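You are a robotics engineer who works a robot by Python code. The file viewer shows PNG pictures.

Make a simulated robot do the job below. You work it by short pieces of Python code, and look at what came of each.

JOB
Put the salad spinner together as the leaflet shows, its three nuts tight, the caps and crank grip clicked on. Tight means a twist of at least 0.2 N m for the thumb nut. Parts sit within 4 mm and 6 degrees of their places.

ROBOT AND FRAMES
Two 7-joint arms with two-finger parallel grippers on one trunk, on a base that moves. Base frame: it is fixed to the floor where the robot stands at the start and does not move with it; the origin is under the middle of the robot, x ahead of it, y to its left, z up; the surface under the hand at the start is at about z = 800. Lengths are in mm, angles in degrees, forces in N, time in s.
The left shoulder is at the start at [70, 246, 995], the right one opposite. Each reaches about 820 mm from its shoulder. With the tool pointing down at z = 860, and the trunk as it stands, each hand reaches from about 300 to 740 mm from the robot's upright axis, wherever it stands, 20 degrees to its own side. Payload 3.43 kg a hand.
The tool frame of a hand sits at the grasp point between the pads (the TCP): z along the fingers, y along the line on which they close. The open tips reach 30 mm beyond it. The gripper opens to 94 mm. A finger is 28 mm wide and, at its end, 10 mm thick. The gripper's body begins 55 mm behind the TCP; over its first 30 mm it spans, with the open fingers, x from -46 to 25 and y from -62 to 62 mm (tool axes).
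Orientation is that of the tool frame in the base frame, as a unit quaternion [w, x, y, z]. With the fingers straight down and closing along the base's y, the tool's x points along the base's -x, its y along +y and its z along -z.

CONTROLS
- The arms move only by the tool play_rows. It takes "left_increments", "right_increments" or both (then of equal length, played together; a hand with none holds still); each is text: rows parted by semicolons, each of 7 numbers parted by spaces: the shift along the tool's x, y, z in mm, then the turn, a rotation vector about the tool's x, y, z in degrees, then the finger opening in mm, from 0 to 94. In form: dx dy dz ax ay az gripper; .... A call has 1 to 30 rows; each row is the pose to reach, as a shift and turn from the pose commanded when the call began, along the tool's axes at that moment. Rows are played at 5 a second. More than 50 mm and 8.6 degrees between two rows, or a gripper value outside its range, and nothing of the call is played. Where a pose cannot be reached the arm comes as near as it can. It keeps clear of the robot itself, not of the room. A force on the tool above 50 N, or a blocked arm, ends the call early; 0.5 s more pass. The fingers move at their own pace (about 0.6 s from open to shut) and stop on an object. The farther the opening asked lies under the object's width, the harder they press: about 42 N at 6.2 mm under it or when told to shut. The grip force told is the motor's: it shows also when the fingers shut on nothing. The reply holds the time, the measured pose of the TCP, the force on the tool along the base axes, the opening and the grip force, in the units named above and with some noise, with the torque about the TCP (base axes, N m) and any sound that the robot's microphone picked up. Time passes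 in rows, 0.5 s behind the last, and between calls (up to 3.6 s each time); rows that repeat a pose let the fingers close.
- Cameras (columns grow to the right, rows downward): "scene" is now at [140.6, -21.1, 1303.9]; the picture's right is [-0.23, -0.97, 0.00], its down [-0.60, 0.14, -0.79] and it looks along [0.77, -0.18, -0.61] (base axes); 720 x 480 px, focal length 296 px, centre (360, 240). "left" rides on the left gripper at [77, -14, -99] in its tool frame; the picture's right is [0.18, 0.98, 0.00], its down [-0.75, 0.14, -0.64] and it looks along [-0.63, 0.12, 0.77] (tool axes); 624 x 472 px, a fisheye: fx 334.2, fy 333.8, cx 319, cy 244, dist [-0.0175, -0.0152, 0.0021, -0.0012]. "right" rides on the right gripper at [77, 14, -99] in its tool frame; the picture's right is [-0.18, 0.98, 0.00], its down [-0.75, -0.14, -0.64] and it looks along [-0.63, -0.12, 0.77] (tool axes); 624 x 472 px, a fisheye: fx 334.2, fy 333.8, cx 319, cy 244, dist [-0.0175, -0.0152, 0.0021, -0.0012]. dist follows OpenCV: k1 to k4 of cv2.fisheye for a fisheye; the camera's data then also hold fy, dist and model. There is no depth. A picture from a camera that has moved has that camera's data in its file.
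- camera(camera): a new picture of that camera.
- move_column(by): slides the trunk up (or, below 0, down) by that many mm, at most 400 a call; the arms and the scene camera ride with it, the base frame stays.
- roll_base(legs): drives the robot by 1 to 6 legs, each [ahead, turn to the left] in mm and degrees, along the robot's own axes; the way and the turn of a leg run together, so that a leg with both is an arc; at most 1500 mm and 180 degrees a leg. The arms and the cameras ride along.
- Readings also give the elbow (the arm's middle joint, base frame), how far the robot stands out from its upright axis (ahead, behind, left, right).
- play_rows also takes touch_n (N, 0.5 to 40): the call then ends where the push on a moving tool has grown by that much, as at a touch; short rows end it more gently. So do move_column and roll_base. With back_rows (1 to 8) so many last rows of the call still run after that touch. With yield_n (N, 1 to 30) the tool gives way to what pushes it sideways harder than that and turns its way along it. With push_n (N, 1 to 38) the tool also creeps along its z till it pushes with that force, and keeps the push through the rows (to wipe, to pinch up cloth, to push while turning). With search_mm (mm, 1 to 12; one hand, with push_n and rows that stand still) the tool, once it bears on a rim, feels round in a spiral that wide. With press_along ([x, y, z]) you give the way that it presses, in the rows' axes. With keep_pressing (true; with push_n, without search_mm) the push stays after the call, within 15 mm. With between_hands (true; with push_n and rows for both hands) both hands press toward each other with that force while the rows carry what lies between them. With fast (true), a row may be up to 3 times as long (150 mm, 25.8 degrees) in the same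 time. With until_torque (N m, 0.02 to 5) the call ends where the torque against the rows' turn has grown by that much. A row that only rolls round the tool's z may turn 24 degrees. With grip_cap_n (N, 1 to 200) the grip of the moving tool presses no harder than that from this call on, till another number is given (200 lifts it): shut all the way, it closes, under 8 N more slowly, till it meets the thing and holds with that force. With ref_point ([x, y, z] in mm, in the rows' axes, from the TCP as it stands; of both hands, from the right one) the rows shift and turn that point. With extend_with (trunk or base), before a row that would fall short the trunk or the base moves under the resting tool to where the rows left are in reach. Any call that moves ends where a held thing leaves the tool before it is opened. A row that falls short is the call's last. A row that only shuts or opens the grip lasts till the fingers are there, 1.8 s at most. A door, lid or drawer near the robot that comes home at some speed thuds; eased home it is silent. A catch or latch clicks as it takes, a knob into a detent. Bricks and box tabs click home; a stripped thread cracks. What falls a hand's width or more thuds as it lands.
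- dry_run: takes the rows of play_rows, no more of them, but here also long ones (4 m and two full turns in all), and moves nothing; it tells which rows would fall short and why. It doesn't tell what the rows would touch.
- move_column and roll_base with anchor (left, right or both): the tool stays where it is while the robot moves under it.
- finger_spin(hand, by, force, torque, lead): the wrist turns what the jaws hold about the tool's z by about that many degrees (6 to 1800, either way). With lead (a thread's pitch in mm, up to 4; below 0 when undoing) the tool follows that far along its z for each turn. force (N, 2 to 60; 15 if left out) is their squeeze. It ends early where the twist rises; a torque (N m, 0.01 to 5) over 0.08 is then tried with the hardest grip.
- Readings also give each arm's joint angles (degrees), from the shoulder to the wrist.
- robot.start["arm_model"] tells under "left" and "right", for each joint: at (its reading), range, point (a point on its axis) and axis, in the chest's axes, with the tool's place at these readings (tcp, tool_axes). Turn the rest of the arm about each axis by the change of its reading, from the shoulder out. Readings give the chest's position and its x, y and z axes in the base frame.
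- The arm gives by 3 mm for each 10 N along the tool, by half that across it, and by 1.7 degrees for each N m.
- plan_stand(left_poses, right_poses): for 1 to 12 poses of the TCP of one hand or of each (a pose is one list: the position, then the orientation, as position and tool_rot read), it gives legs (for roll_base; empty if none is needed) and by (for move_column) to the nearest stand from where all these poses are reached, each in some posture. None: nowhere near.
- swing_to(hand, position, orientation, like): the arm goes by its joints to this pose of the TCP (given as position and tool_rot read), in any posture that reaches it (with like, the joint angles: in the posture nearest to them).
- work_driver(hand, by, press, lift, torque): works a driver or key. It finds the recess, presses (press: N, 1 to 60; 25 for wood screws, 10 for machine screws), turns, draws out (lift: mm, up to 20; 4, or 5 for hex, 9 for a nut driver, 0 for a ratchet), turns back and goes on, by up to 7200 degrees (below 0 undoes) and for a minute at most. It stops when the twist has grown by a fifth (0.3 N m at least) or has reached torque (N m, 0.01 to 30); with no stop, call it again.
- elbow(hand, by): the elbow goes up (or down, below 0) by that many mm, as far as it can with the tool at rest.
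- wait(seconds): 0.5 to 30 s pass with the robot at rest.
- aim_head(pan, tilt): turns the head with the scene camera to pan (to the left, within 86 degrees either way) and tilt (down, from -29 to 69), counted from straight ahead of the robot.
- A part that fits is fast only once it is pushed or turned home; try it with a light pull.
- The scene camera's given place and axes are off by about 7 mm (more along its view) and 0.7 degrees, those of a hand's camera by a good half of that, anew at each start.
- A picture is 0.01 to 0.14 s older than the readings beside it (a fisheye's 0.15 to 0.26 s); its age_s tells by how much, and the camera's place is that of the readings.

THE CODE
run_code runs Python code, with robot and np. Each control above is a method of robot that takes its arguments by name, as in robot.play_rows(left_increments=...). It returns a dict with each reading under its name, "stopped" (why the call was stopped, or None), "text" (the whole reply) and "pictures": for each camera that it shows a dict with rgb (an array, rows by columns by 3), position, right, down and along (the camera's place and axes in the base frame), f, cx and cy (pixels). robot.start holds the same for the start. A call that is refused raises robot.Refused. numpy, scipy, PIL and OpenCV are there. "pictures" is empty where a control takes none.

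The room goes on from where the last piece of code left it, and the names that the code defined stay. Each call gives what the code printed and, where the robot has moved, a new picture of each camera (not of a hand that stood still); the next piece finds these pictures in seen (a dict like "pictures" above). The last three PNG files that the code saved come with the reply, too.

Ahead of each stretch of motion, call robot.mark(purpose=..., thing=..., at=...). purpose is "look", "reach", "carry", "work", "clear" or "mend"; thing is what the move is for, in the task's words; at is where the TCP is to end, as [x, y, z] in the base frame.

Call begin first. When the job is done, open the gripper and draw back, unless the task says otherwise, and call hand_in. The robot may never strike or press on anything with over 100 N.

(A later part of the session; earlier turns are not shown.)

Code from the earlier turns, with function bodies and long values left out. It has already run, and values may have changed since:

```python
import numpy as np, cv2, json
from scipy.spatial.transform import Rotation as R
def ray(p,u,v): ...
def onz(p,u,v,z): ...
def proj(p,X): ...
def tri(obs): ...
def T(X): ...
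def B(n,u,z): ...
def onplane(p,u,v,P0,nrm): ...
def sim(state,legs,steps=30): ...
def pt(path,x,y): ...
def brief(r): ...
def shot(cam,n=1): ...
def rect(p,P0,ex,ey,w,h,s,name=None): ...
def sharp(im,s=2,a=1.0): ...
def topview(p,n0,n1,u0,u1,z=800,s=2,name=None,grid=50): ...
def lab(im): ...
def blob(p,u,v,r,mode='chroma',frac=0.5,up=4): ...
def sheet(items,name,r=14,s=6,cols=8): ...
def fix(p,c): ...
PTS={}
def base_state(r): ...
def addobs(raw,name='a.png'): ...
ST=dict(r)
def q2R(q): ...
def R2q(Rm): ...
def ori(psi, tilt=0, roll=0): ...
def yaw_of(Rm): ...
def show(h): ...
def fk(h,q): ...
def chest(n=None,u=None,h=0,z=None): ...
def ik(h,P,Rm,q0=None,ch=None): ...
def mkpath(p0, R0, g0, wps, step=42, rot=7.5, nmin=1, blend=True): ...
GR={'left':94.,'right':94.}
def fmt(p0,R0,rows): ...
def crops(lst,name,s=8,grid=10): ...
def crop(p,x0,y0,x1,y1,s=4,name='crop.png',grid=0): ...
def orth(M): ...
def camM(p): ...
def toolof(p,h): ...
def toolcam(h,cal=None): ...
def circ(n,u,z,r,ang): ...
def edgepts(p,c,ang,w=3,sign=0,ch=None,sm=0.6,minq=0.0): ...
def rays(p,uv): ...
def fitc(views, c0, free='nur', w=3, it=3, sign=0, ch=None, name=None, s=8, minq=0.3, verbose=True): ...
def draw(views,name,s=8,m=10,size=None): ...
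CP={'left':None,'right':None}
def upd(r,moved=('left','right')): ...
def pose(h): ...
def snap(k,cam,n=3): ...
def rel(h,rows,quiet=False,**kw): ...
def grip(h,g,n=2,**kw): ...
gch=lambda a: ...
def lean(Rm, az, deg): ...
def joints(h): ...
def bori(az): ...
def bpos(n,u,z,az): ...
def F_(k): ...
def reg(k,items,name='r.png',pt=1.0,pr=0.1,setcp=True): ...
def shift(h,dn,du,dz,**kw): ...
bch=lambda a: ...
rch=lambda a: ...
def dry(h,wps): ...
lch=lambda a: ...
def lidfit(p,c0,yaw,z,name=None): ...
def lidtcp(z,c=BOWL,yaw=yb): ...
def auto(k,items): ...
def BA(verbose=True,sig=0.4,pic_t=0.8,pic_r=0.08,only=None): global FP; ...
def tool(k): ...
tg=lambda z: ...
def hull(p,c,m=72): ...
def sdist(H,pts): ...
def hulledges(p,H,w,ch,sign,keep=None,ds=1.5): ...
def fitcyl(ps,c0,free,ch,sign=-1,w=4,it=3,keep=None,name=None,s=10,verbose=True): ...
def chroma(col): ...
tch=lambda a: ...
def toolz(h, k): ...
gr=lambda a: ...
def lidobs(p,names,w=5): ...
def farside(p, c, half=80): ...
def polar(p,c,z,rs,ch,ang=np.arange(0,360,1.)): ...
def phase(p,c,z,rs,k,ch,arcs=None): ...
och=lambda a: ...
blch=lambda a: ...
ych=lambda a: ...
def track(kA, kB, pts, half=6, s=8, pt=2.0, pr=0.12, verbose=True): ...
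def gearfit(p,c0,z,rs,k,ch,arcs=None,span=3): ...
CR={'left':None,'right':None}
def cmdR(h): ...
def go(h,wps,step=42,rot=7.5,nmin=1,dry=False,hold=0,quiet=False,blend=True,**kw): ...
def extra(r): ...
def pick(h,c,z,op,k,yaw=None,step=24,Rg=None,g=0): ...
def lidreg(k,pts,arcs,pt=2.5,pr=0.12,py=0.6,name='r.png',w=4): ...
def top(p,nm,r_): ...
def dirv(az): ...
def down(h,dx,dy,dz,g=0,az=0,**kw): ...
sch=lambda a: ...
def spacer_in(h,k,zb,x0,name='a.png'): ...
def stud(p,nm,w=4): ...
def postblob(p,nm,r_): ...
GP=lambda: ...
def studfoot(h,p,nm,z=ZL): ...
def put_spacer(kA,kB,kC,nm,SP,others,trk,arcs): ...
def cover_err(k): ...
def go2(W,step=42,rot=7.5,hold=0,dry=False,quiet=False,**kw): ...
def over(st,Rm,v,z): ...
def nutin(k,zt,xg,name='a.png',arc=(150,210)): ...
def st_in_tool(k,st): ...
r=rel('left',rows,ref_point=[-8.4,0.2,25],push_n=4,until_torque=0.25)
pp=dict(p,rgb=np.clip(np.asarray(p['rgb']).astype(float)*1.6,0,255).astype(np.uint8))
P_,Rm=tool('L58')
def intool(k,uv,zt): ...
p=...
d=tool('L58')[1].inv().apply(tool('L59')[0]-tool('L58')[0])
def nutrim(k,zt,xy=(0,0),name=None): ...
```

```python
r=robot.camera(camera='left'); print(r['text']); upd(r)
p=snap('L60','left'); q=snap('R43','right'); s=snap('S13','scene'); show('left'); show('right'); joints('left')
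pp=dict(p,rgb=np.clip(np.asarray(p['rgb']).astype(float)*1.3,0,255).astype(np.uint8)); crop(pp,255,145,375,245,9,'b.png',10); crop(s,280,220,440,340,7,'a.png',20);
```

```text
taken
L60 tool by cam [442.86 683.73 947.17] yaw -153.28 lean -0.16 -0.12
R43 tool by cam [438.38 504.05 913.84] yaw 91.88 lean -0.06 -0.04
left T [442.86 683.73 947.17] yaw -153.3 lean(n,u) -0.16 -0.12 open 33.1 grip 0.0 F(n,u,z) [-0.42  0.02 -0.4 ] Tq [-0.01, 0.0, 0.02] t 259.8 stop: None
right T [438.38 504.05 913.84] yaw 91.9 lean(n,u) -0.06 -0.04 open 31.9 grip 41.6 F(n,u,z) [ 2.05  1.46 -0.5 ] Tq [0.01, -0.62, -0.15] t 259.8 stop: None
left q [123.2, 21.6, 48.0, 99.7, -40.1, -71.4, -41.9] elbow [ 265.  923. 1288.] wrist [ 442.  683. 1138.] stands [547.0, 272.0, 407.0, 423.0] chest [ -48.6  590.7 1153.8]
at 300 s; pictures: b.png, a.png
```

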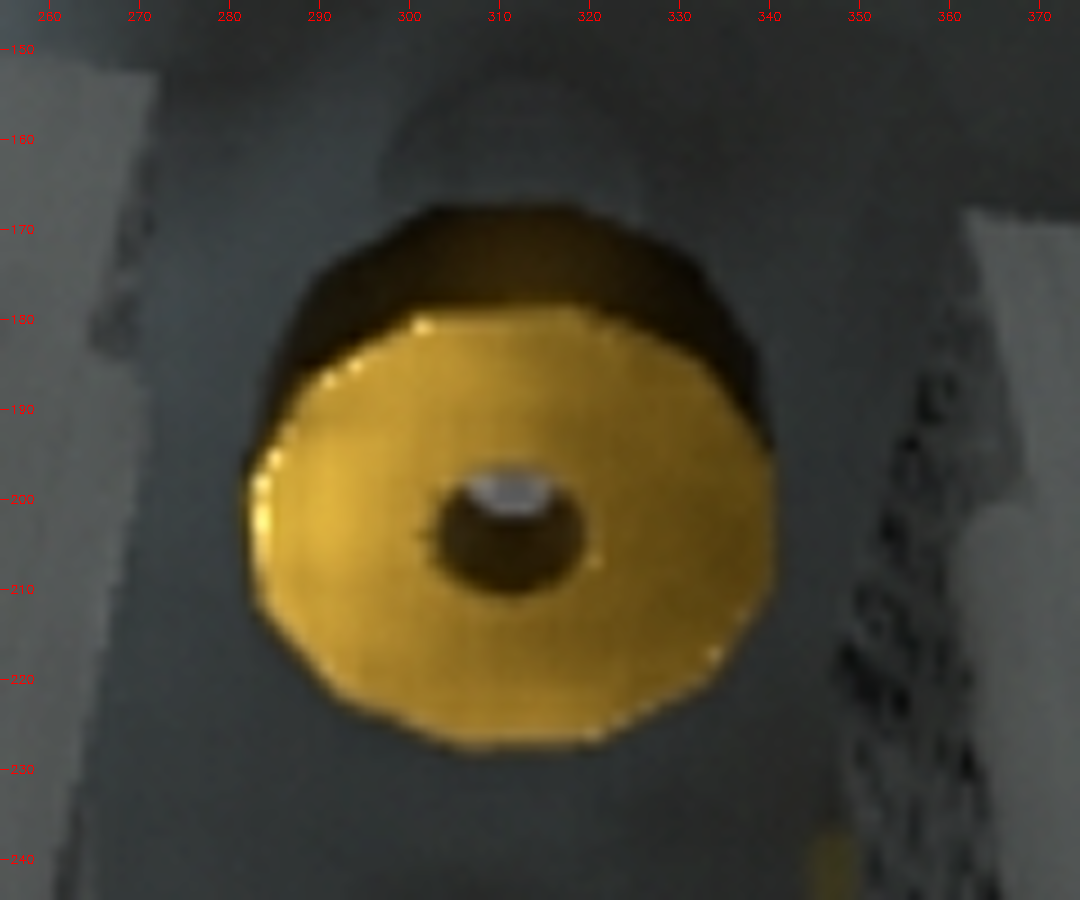

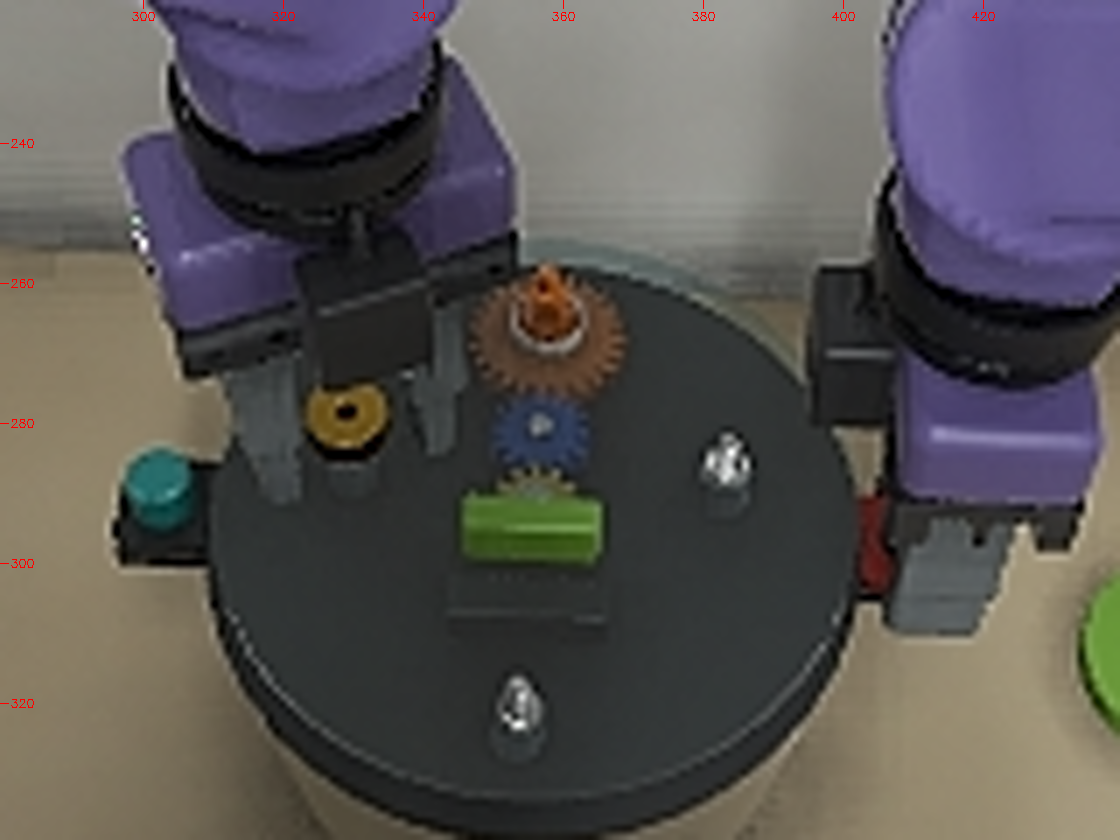

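```python
r=upd(robot.wait(seconds=0.5)); print(r['text']); show('left'); show('right'); joints('left')
p=F_('L60')
for zt in (16,18,20):
    nutrim('L60',zt,(-1,-1))
print(intool('L60',(311.3,203.7),18), intool('L60',(311.5,197.8),23))
```

```text
time_s: 300.9
left_position: [1248.7, 36.5, 946.4]
left_tool_rot: [0.0, 0.99, -0.141, -0.001]
left_ft_force: [-0.4, -0.4, 0.4]
left_mean force: [0.16, -0.05, 0.86]
left_torque: [-0.03, -0.01, 0.03]
left_opening: 37.8
left_grasp_force: 0.4
left_joint angles: [133.3, 10.3, 33.9, 99.9, -25.8, -58.4, -90.1]
left_elbow: [1230.6, 307.4, 1333.4]
right_position: [1124.1, -93.0, 913.7]
right_tool_rot: [0.0, -0.42, 0.908, 0.0]
right_ft_force: [0.1, -0.1, -0.3]
right_mean force: [-0.06, -0.44, 0.52]
right_torque: [-0.41, -0.41, -0.13]
right_opening: 31.9
right_grasp_force: 41.1
right_joint angles: [113.1, 25.2, 54.9, 100.2, -51.0, -74.6, -6.7]
right_elbow: [832.2, -179.7, 1245.4]
trunk travel left (down, up): [-735.0, 105.0]
robot x, y, heading: [823.6, 297.4, -42.2]
stands out: [581.0, 272.0, 349.0, 423.0]
chest position: [822.6, 297.6, 1153.8]
chest axes: [[0.7411, -0.6714, -0.0003], [0.6714, 0.7411, 0.0001], [0.0002, -0.0003, 1.0]]
head pan, tilt: [5.1, 48.0]
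left T [442.28 684.35 946.4 ] yaw -153.9 lean(n,u) -0.09 -0.06 open 37.8 grip 0.4 F(n,u,z) [-0.03 -0.57  0.4 ] Tq [-0.02, -0.03, 0.03] t 300.9 stop: None
right T [437.28 504.71 913.7 ] yaw 91.9 lean(n,u) 0.00 0.00 open 31.9 grip 41.1 F(n,u,z) [ 0.14 -0.01 -0.3 ] Tq [-0.03, -0.58, -0.13] t 300.9 stop: None
left q [133.3, 10.3, 33.9, 99.9, -25.8, -58.4, -90.1] elbow [ 247.  873. 1333.] wrist [ 442.  685. 1135.] stands [581.0, 272.0, 349.0, 423.0] chest [ -48.6  590.7 1153.8]
rim in tool [ 0.02  0.06 16.  ] r 12.07
rim in tool [-1.27  0.27 18.  ] r 12.28
rim in tool [-2.55  0.47 20.01] r 12.49
[-1.18  0.17 18.  ] [-1.37  0.23 23.  ]
at 301 s; pictures: scene
```

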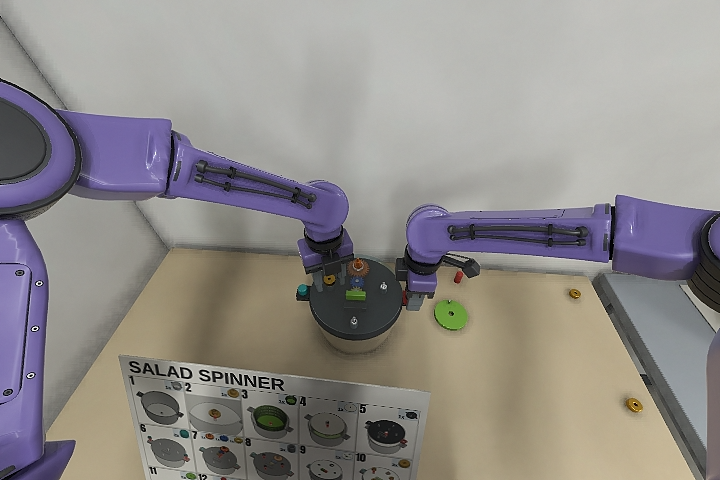

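```python
GR['left']=37.8; CR['left']=ori(-153.6)
def roll_rows(a0,a1,g,xyz=(0,0,0),st=24):
    n=int(np.ceil(abs(a1-a0)/st-1e-6)); return [[*xyz,0,0,a,g] for a in np.linspace(a0,a1,n+1)[1:]]
robot.mark(purpose='work',thing='thumb nut',at=B(443,683.5,947).tolist())
sh=(-1.1,0.2,-0.5)
rows=[[*sh,0,0,-8,34]]+roll_rows(-8,-176,34,sh); rows.append(rows[-1])
r=rel('left',rows); CR['left']=CR['left']*R.from_euler('z',-176,degrees=True); joints('left'); show('right')
p=snap('L61','left')
for zt in (17,18,19): nutrim('L61',zt)
crop(p,255,145,375,245,9,'b.png',10);
```

```text
left T [442.57 682.99 947.  ] yaw 22.3 lean(n,u) -0.07 -0.32 open 33.8 grip 0.0 F(n,u,z) [ 0.13 -0.29 -0.1 ] Tq [-0.01, -0.03, -0.01] t 303.1 stop: None
left q [143.9, -12.6, 15.7, 99.8, 14.1, -49.2, 54.2] elbow [ 210.  767. 1367.] wrist [ 443.  683. 1137.] stands [549.0, 272.0, 311.0, 423.0] chest [ -47.5  588.6 1154.3]
right T [437.28 504.71 913.7 ] yaw 91.9 lean(n,u) 0.00 0.00 open 31.9 grip 41.8 F(n,u,z) [ 0.11 -0.57 -1.7 ] Tq [-0.01, 0.62, 0.02] t 303.1 stop: None
L61 tool by cam [443.54 683.55 946.51] yaw 22.14 lean -0.16 -0.15
rim in tool [-2.01  0.8  16.99] r 12.11
rim in tool [-2.66  0.91 17.99] r 12.22
rim in tool [-3.31  1.02 18.99] r 12.32
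at 303 s; pictures: scene, left, b.png
```

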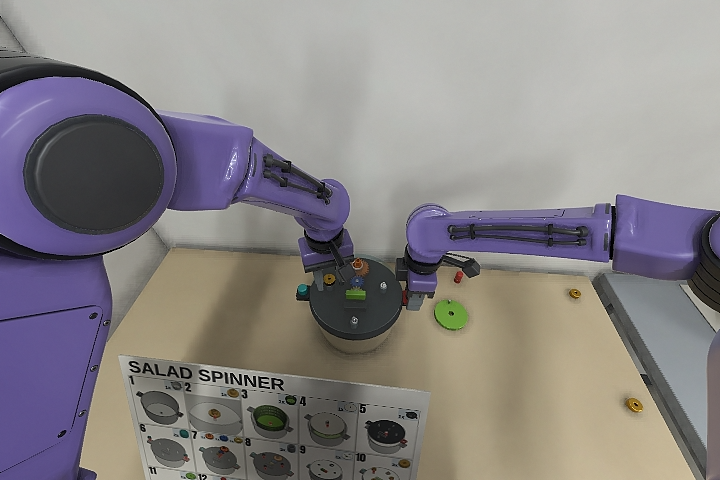

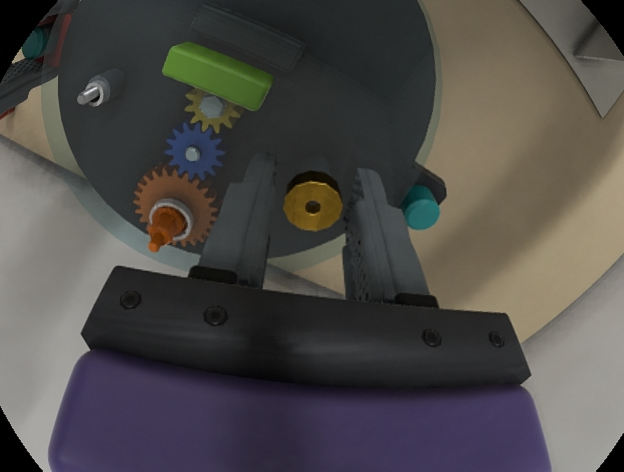

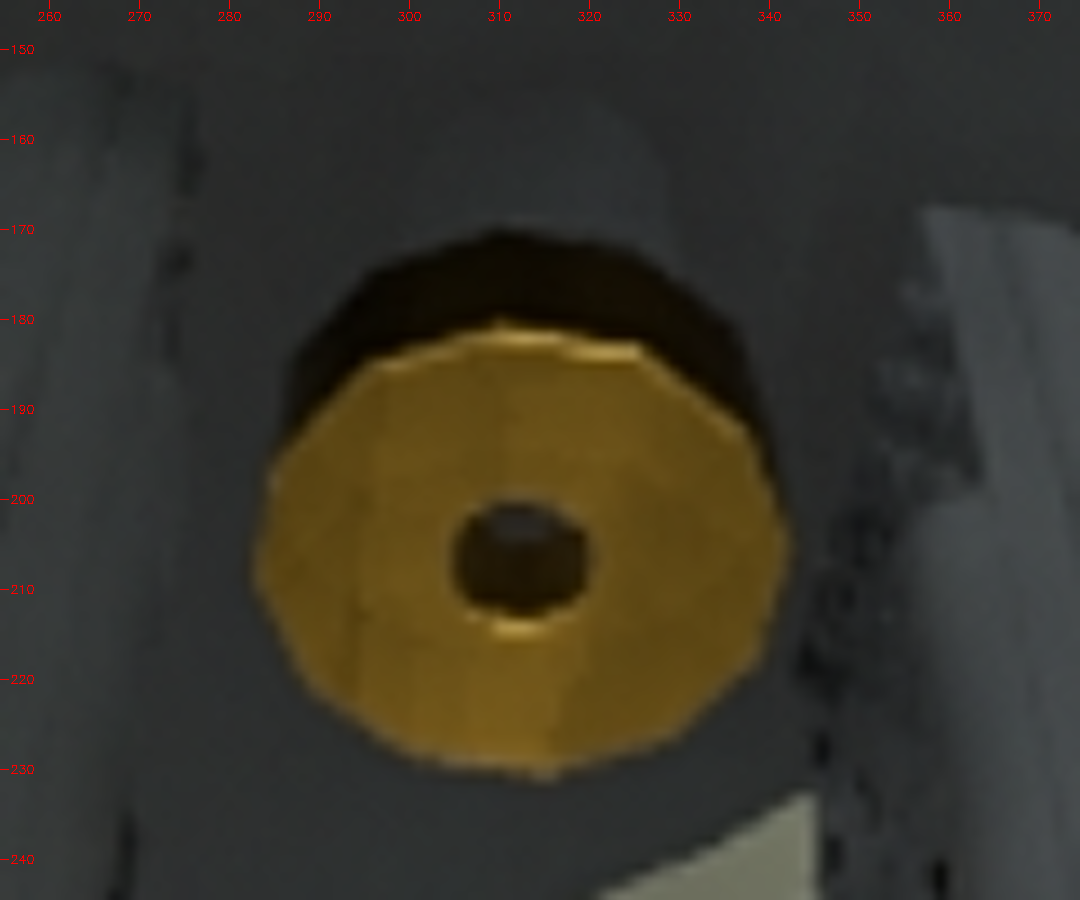

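```python
print(proj(p,[PTS['stR'],PTS['post1'],B(498.9,628.8,935)]))
p=track('L54','L61',[(B(429.5,742,909),12),(B(460.6,627.4,905),9),(B(448.5,569.3,918),9),(B(434.6,626.5,905),8),(B(498.9,628.8,916),12),(B(438,511,909),9),(B(478,610,903),8)],pr=0.15)
for k in ['L61']:
    P_,Rm=tool(k); print('stud in tool',Rm.inv().apply(PTS['stL']-P_).round(2))
    for z in (927,929,931):
        print(z,fitc([(F_(k),[(-80,120)])],(444.5,684.4,z,12.2),'nur',w=5,sign=-1,ch=ych,verbose=False).round(2))
```

```text
[[ 81.23  93.35]
 [191.73 150.49]
 [151.18 243.25]]
track L54 L61 6 pts, max res px 1.44 tool [442.28 682.85 947.05]
stud in tool [-2.27  0.79 22.67]
927 [445.55 685.34 927.    12.42]
929 [444.41 684.67 929.    12.21]
931 [443.28 684.   931.    12.01]
at 303 s; pictures: none, as the robot has not moved
```

```python
def stroke(h,ang=240,g=21.3,sh=(0,0,0),tq=0.15,st=24,pre=True):
    rows=([[*sh,0,0,0,GR[h]]] if any(sh) else [])+([[*sh,0,0,0,g]] if pre else [])+roll_rows(0,ang,g,sh,st)
    y0=yaw_of(q2R(ST[h+'_tool_rot'])); r=rel(h,rows,until_torque=tq); y1=yaw_of(q2R(ST[h+'_tool_rot']))
    CR[h]=ori(y1); a=(y0-y1)%360; print('   turned %.0f'%a); return r,a
def back(h,ang=240,g=32,sh=(0,0,0),hold=0):
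    rows=[[0,0,0,0,0,0,g]]+([[*sh,0,0,-8,g]]+roll_rows(-8,-ang,g,sh) if any(sh) else roll_rows(0,-ang,g)); rows+=[rows[-1]]*hold
    r=rel(h,rows); CR[h]=ori(yaw_of(q2R(ST[h+'_tool_rot']))); return r
r,a=stroke('left',240,sh=(-1.7,0.7,0)); joints('left'); show('right')
p=snap('L62','left'); nutrim('L62',18.2); crop(p,255,145,375,245,9,'b.png',10);
```

```text
left T [444.05 682.7  946.7 ] yaw 142.1 lean(n,u) 0.01 -0.23 open 23.6 grip 16.1 F(n,u,z) [-0.6  -3.65  0.  ] Tq [0.01, -0.03, -0.01] t 306.5 stop: None
   turned 240
left q [115.2, 27.4, 57.5, 99.9, -47.3, -79.7, -133.3] elbow [ 271.  947. 1254.] wrist [ 442.  685. 1137.] stands [588.0, 272.0, 432.0, 423.0] chest [ -48.5  590.7 1155.6]
right T [437.28 504.71 913.8 ] yaw 92.0 lean(n,u) 0.00 0.00 open 31.9 grip 41.8 F(n,u,z) [ 0.59  2.03 -0.6 ] Tq [-0.03, -0.04, -0.01] t 306.5 stop: None
L62 tool by cam [443.55 683.95 945.84] yaw 141.92 lean -0.03 -0.15
rim in tool [-2.41  0.32 18.2 ] r 12.16
at 307 s; pictures: scene, left, b.png
```

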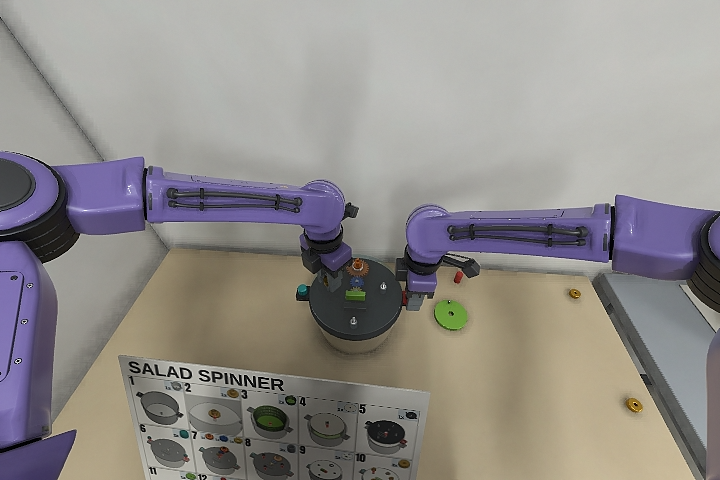

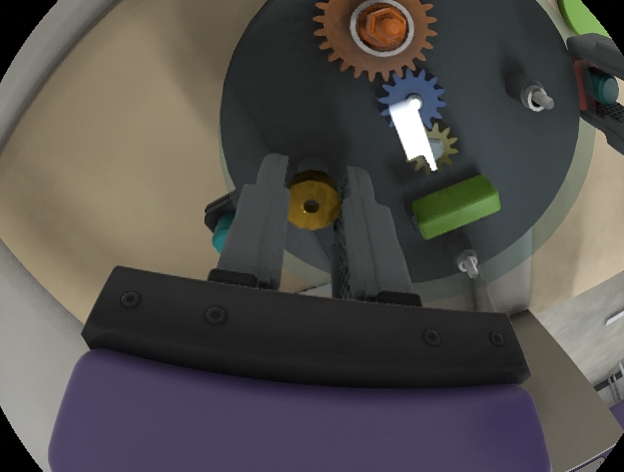

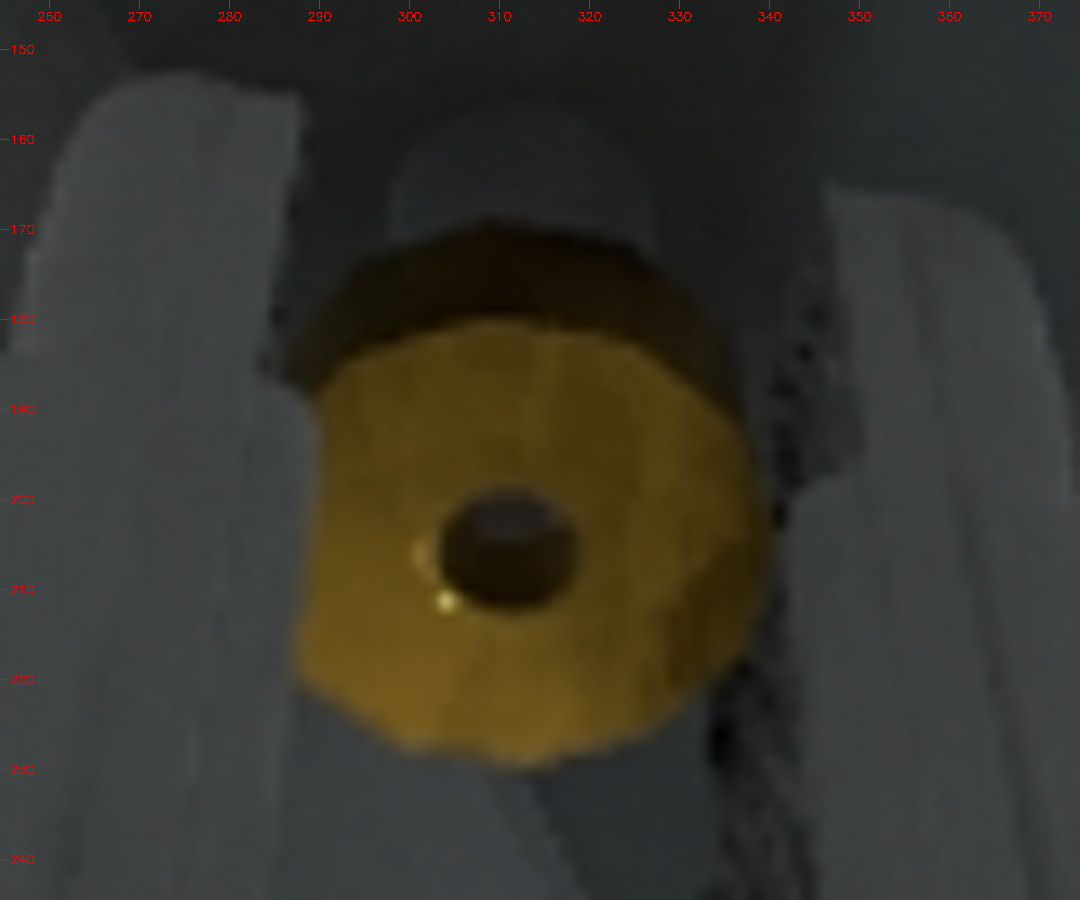

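```python
NT={'stL':120+720+240}
for i in range(3):
    back('left',240); r,a=stroke('left',240); NT['stL']+=a
    if r['stopped']: break
show('right'); p=snap('L63','left'); nutrim('L63',18.2,(-1,0)); crop(p,255,145,375,245,9,'b.png',10);
```

```text
left T [442.69 685.39 947.6 ] yaw 22.4 lean(n,u) -0.10 -0.06 open 31.6 grip 0.0 F(n,u,z) [ 0.49 -0.09  0.4 ] Tq [0.01, -0.02, 0.0] t 309.6 stop: None
left T [442.61 685.32 945.9 ] yaw 142.1 lean(n,u) -0.11 -0.00 open 23.8 grip 15.8 F(n,u,z) [-0.71 -1.59  0.2 ] Tq [0.13, -0.03, 0.0] t 312.7 stop: None
   turned 240
left T [444.07 684.61 946.5 ] yaw 22.4 lean(n,u) -0.19 -0.12 open 31.6 grip 0.1 F(n,u,z) [-0.39  0.73  1.1 ] Tq [-0.03, -0.01, 0.01] t 315.8 stop: None
left T [441.6 684.8 945.8] yaw -162.7 lean(n,u) 0.06 -0.10 open 24.1 grip 17.5 F(n,u,z) [ 1.35 -1.34  0.  ] Tq [-0.06, -0.0, -0.2] t 318.8 stop: stopped in row 11 (left hand): the torque grew by the amount asked; the commanded pose is now the measured one
   turned 185
right T [437.36 504.77 913.8 ] yaw 91.8 lean(n,u) 0.00 0.00 open 31.9 grip 41.4 F(n,u,z) [1.73 2.25 0.2 ] Tq [0.01, 0.13, 0.07] t 318.8 stop: stopped in row 11 (left hand): the torque grew by the amount asked; the commanded pose is now the measured one
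L63 tool by cam [444.15 685.41 945.93] yaw -162.62 lean 0.11 0.07
rim in tool [-0.85  0.28 18.2 ] r 11.32
at 319 s; pictures: scene, left, b.png
```

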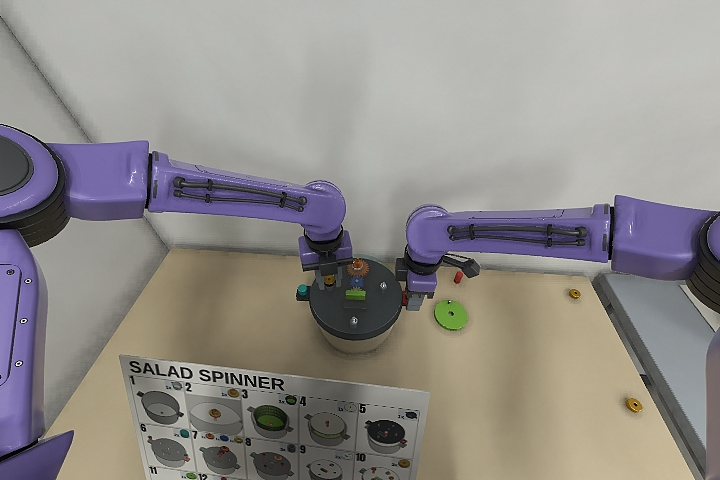

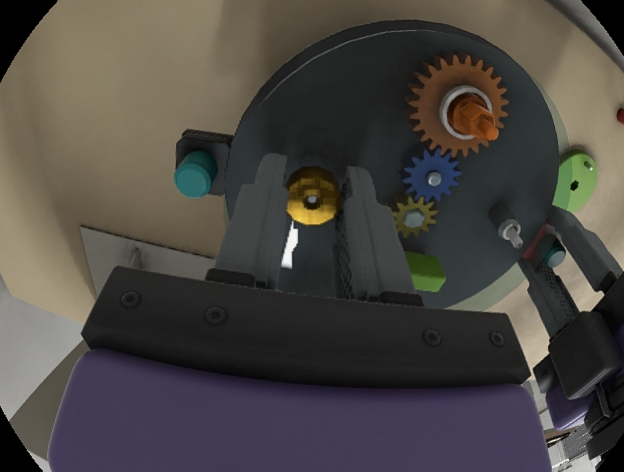

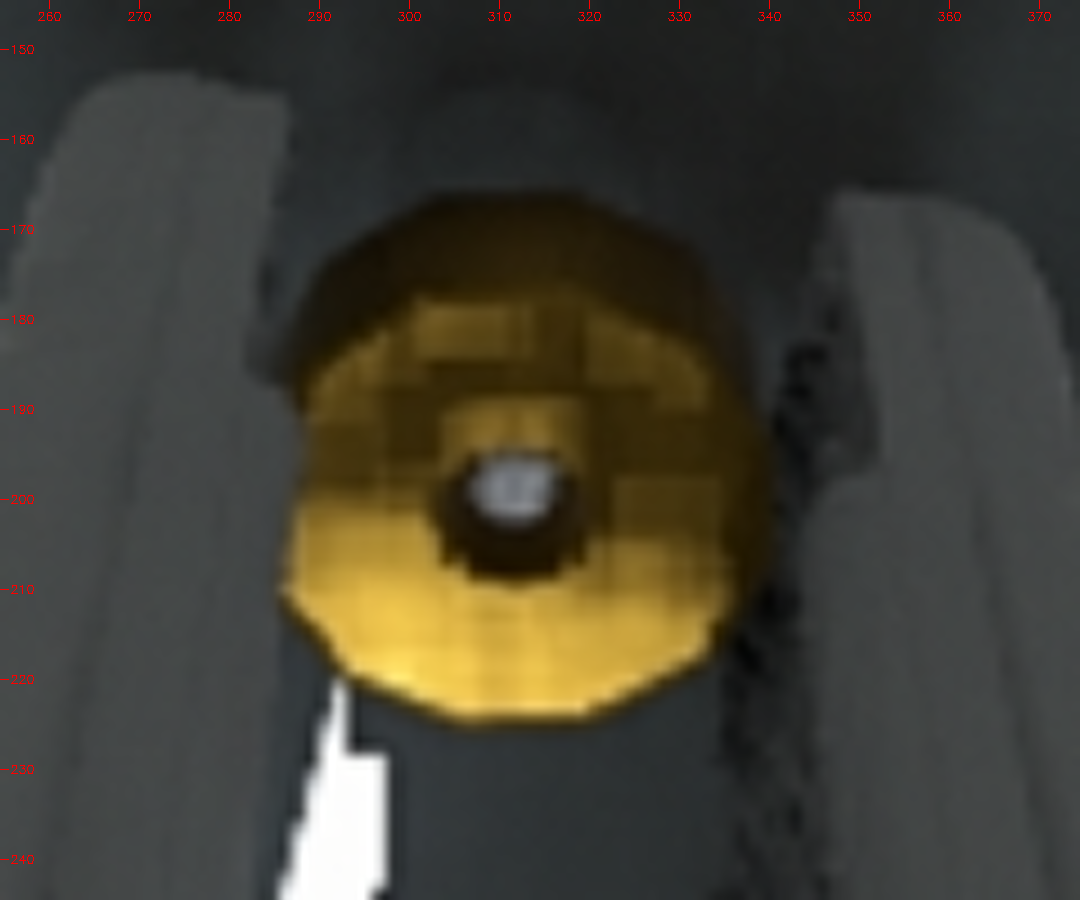

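```python
r=rel('left',[[0,0,0,0,0,0,0]]*2); print(ST['left_torque'])
r=rel('left',[[0,0,0,0,0,a,0] for a in (2,4,6,8,10,12)],until_torque=0.3); print(ST['left_torque']); show('right')
p=snap('L64','left'); crops([(F_('L63'),275,155,75,80),(p,275,155,75,80)],'b.png',s=9)
```

```text
left T [441.67 684.87 945.8 ] yaw -161.1 lean(n,u) -0.02 0.26 open 23.3 grip 38.9 F(n,u,z) [-1.59  0.85  1.2 ] Tq [-0.01, 0.04, -0.16] t 319.4 stop: None
[0.02, 0.03, -0.16]
left T [442.17 684.92 945.8 ] yaw -165.2 lean(n,u) -0.11 0.20 open 23.3 grip 38.8 F(n,u,z) [-0.75  0.53  0.7 ] Tq [0.02, -0.05, -0.12] t 320.6 stop: stopped in row 3 (left hand): the torque grew by the amount asked; the commanded pose is now the measured one
[-0.02, -0.05, -0.12]
right T [437.29 504.85 913.8 ] yaw 91.8 lean(n,u) 0.11 -0.04 open 31.9 grip 42.1 F(n,u,z) [ 1.26 -0.2   0.  ] Tq [-0.06, 0.36, -0.02] t 320.6 stop: stopped in row 3 (left hand): the torque grew by the amount asked; the commanded pose is now the measured one
L64 tool by cam [444.4  685.13 945.8 ] yaw -165.26 lean 0.05 0.07
at 321 s; pictures: scene, b.png
```

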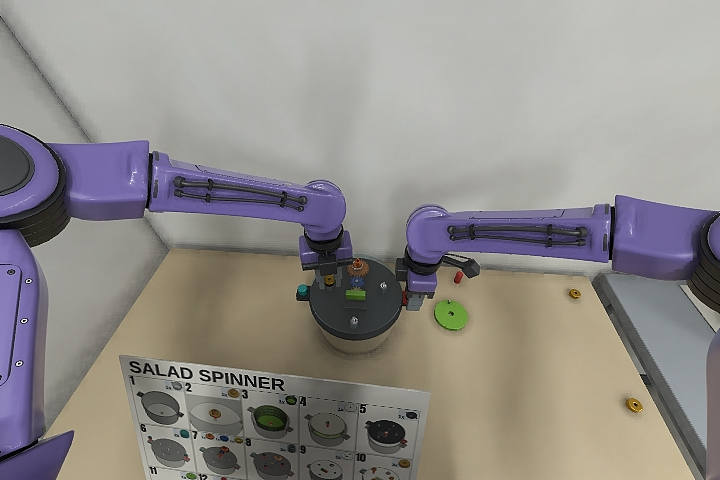

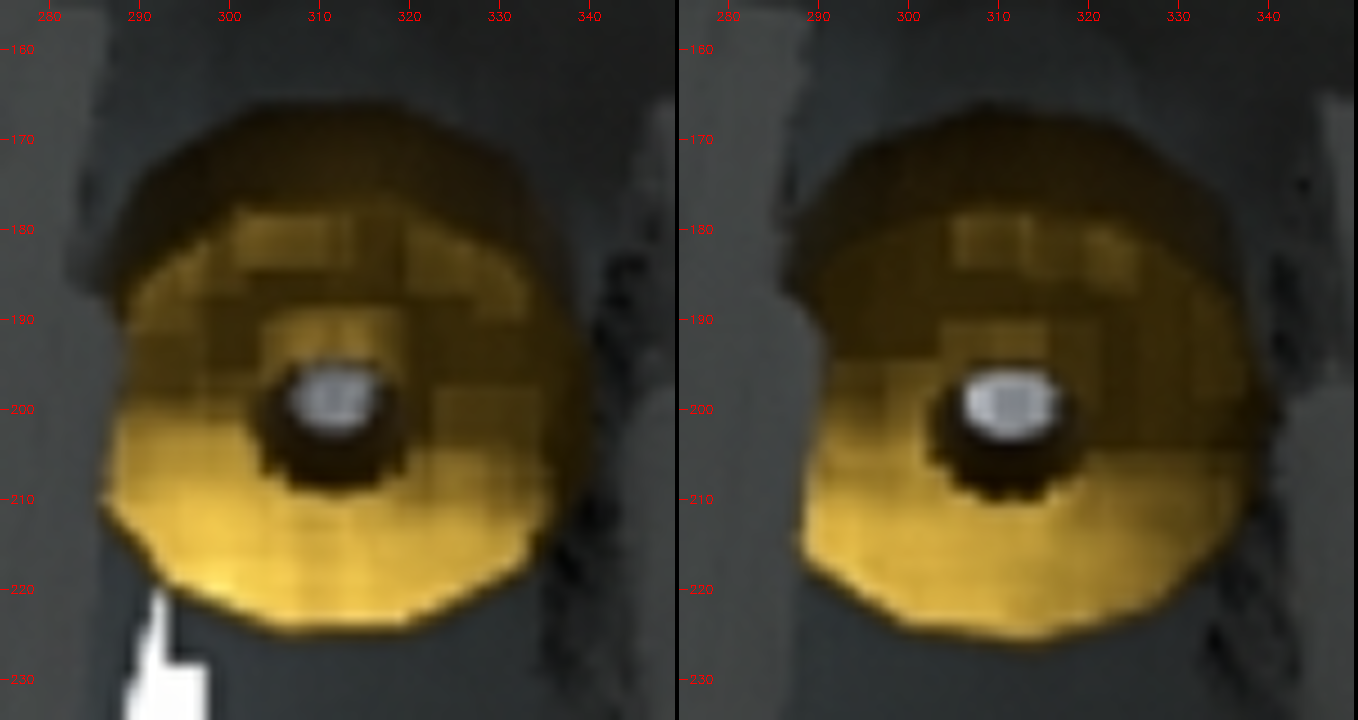

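```python
r=rel('left',[[0,0,0,0,0,a,0] for a in (1.5,3,3)]); print(ST['left_torque']); show('right')
p=snap('L65','left'); crops([(F_('L64'),275,155,75,80),(p,275,155,75,80)],'b.png',s=9)
```

```text
left T [443.34 684.22 946.1 ] yaw -167.0 lean(n,u) 0.05 0.15 open 23.3 grip 38.7 F(n,u,z) [-0.88  0.82  0.4 ] Tq [-0.01, 0.04, 0.32] t 321.3 stop: None
[0.02, 0.03, 0.32]
right T [437.29 504.85 913.8 ] yaw 91.8 lean(n,u) 0.11 -0.04 open 31.9 grip 41.5 F(n,u,z) [ 0.83  1.02 -0.6 ] Tq [0.0, -0.59, -0.17] t 321.3 stop: None
L65 tool by cam [444.15 684.39 945.97] yaw -167.21 lean 0.01 0.03
at 321 s; pictures: scene, b.png
```

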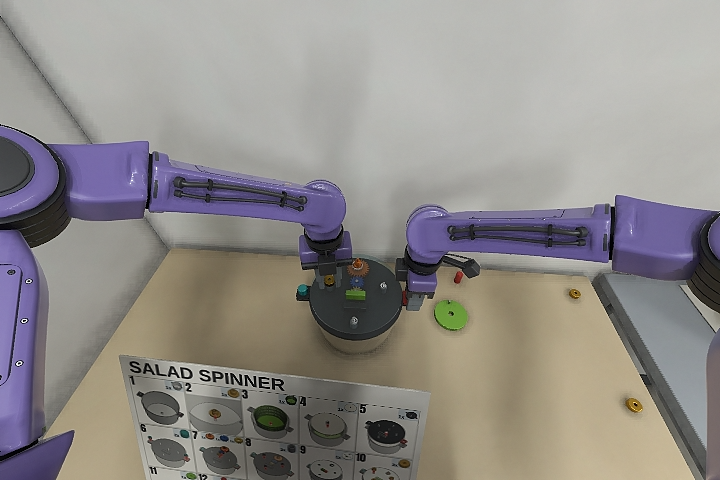

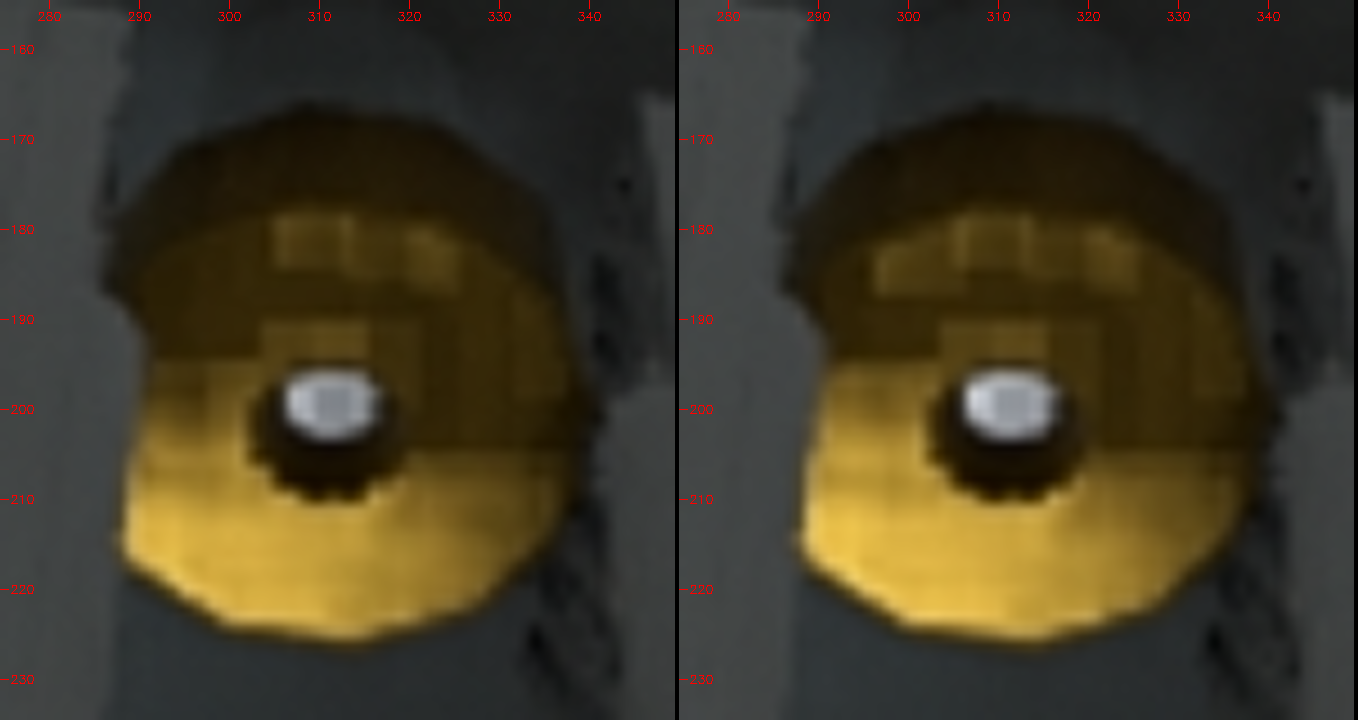

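```python
CP['right']=None
for y in (90,120,150,180):
    print('nut1 yaw',y); dry('right',[(B(438,500,970),ori(92)),(B(360,250,960),ori((92+y)/2)),(B(293,49.5,850),ori(y)),(B(293,49.5,812),ori(y)),(B(330,200,980),ori(y)),(B(448,569,985),ori(y)),(B(448,569,950),ori(y))])
for y in (0,30,90,150):
    print('nut2 yaw',y); dry('right',[(B(438,500,970),ori(92)),(B(500,250,960),ori((92+y)/2)),(B(556,64.4,850),ori(y)),(B(556,64.4,812),ori(y))])
for st in ('stR','stN'):
    X=PTS[st].copy(); X[2]=948
    print(st); dry('right',[(B(438,500,990),ori(92)),(X+[0,0,30],ori(92))]+[(X,ori(y)) for y in (92,180,240,250,260,180,90,10,0,-10,-20)])
```

```text
nut1 yaw 90
every row is in reach
nut1 yaw 120
every row is in reach
nut1 yaw 150
every row is in reach
nut1 yaw 180
every row is in reach
nut2 yaw 0
every row is in reach
nut2 yaw 30
every row is in reach
nut2 yaw 90
every row is in reach
nut2 yaw 150
every row is in reach
stR
every row is in reach
stN
right hand would fall short: row 5, 6, 7, 8 (row 5: the arm would meet the other arm; short by 0.0 mm and 32.0 degrees; another posture of the arm reaches the last pose; with extend_with the robot looks for a place from which the rows are in reach)
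at 321 s; pictures: scene
```

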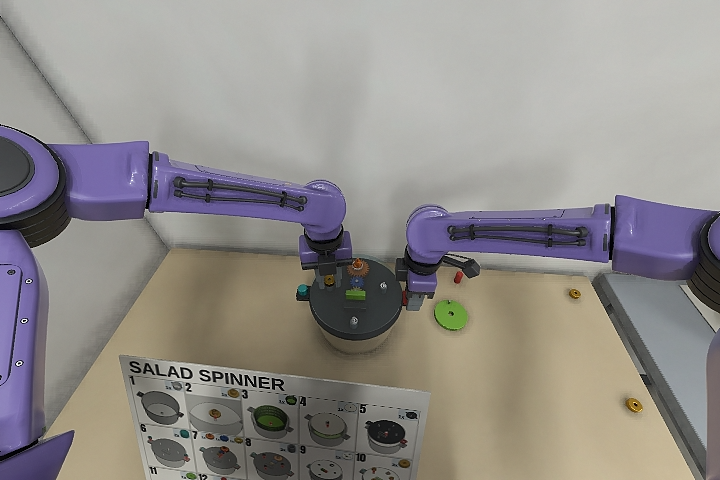

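```python
robot.mark(purpose='clear',thing='thumb nut',at=B(443,684.5,975).tolist())
r=upd(robot.play_rows(left_increments='0 0 0 0 0 0 38',right_increments='0 0 0 0 0 0 48')); GR['left']=38; GR['right']=48
CR['left']=ori(yaw_of(q2R(ST['left_tool_rot']))); CR['right']=ori(92); show('left'); show('right')
RH=lean(ori(-88),92,25); zH=RH.as_matrix()[:,2]; PH=B(429,760.2,909.5)
W={'left':[(B(443.5,684.5,972),ori(-165),40),(B(434,760,975),lean(ori(-110),92,15),52),(PH-45*zH,RH,56)],
   'right':[(B(437.5,502,962),ori(92),48),(B(370,270,965),ori(105),46),(B(293,49.5,850),ori(120),44)]}
go2(W,dry=True)
robot.mark(purpose='reach',thing='thumb nut',at=B(293,49.5,812).tolist())
go2(W,hold=1)
p=snap('L66','left'); q=snap('R44','right'); s=snap('S14','scene'); crop(p,160,80,480,320,4,'a.png',20); crop(q,240,110,400,240,7,'b.png',10);
```

```text
left T [443.55 684.14 945.9 ] yaw -167.5 lean(n,u) 0.05 0.15 open 38.2 grip 0.0 F(n,u,z) [-0.32 -0.83  0.  ] Tq [0.04, -0.02, -0.03] t 321.8 stop: None
right T [437.43 504.84 913.7 ] yaw 91.8 lean(n,u) 0.00 0.00 open 48.0 grip 0.1 F(n,u,z) [-0.15 -0.28  0.2 ] Tq [-0.02, 0.02, -0.01] t 321.8 stop: None
16 every row is in reach
left T [427.62 780.25 949.9 ] yaw -88.4 lean(n,u) 0.78 -24.96 open 56.1 grip 0.0 F(n,u,z) [-0.17 -0.56 -0.4 ] Tq [0.01, 0.05, 0.02] t 325.5 stop: None
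right T [292.62  49.13 850.5 ] yaw 119.7 lean(n,u) 0.13 0.10 open 44.2 grip 0.0 F(n,u,z) [ 0.26 -0.44 -0.1 ] Tq [0.04, 0.02, 0.03] t 325.5 stop: None
L66 tool by cam [427.88 779.85 951.84] yaw -88.38 lean 0.88 -25.12
R44 tool by cam [291.44  47.47 851.52] yaw 119.95 lean 0.13 0.06
at 326 s; pictures: scene, right, left, a.png, b.png
```

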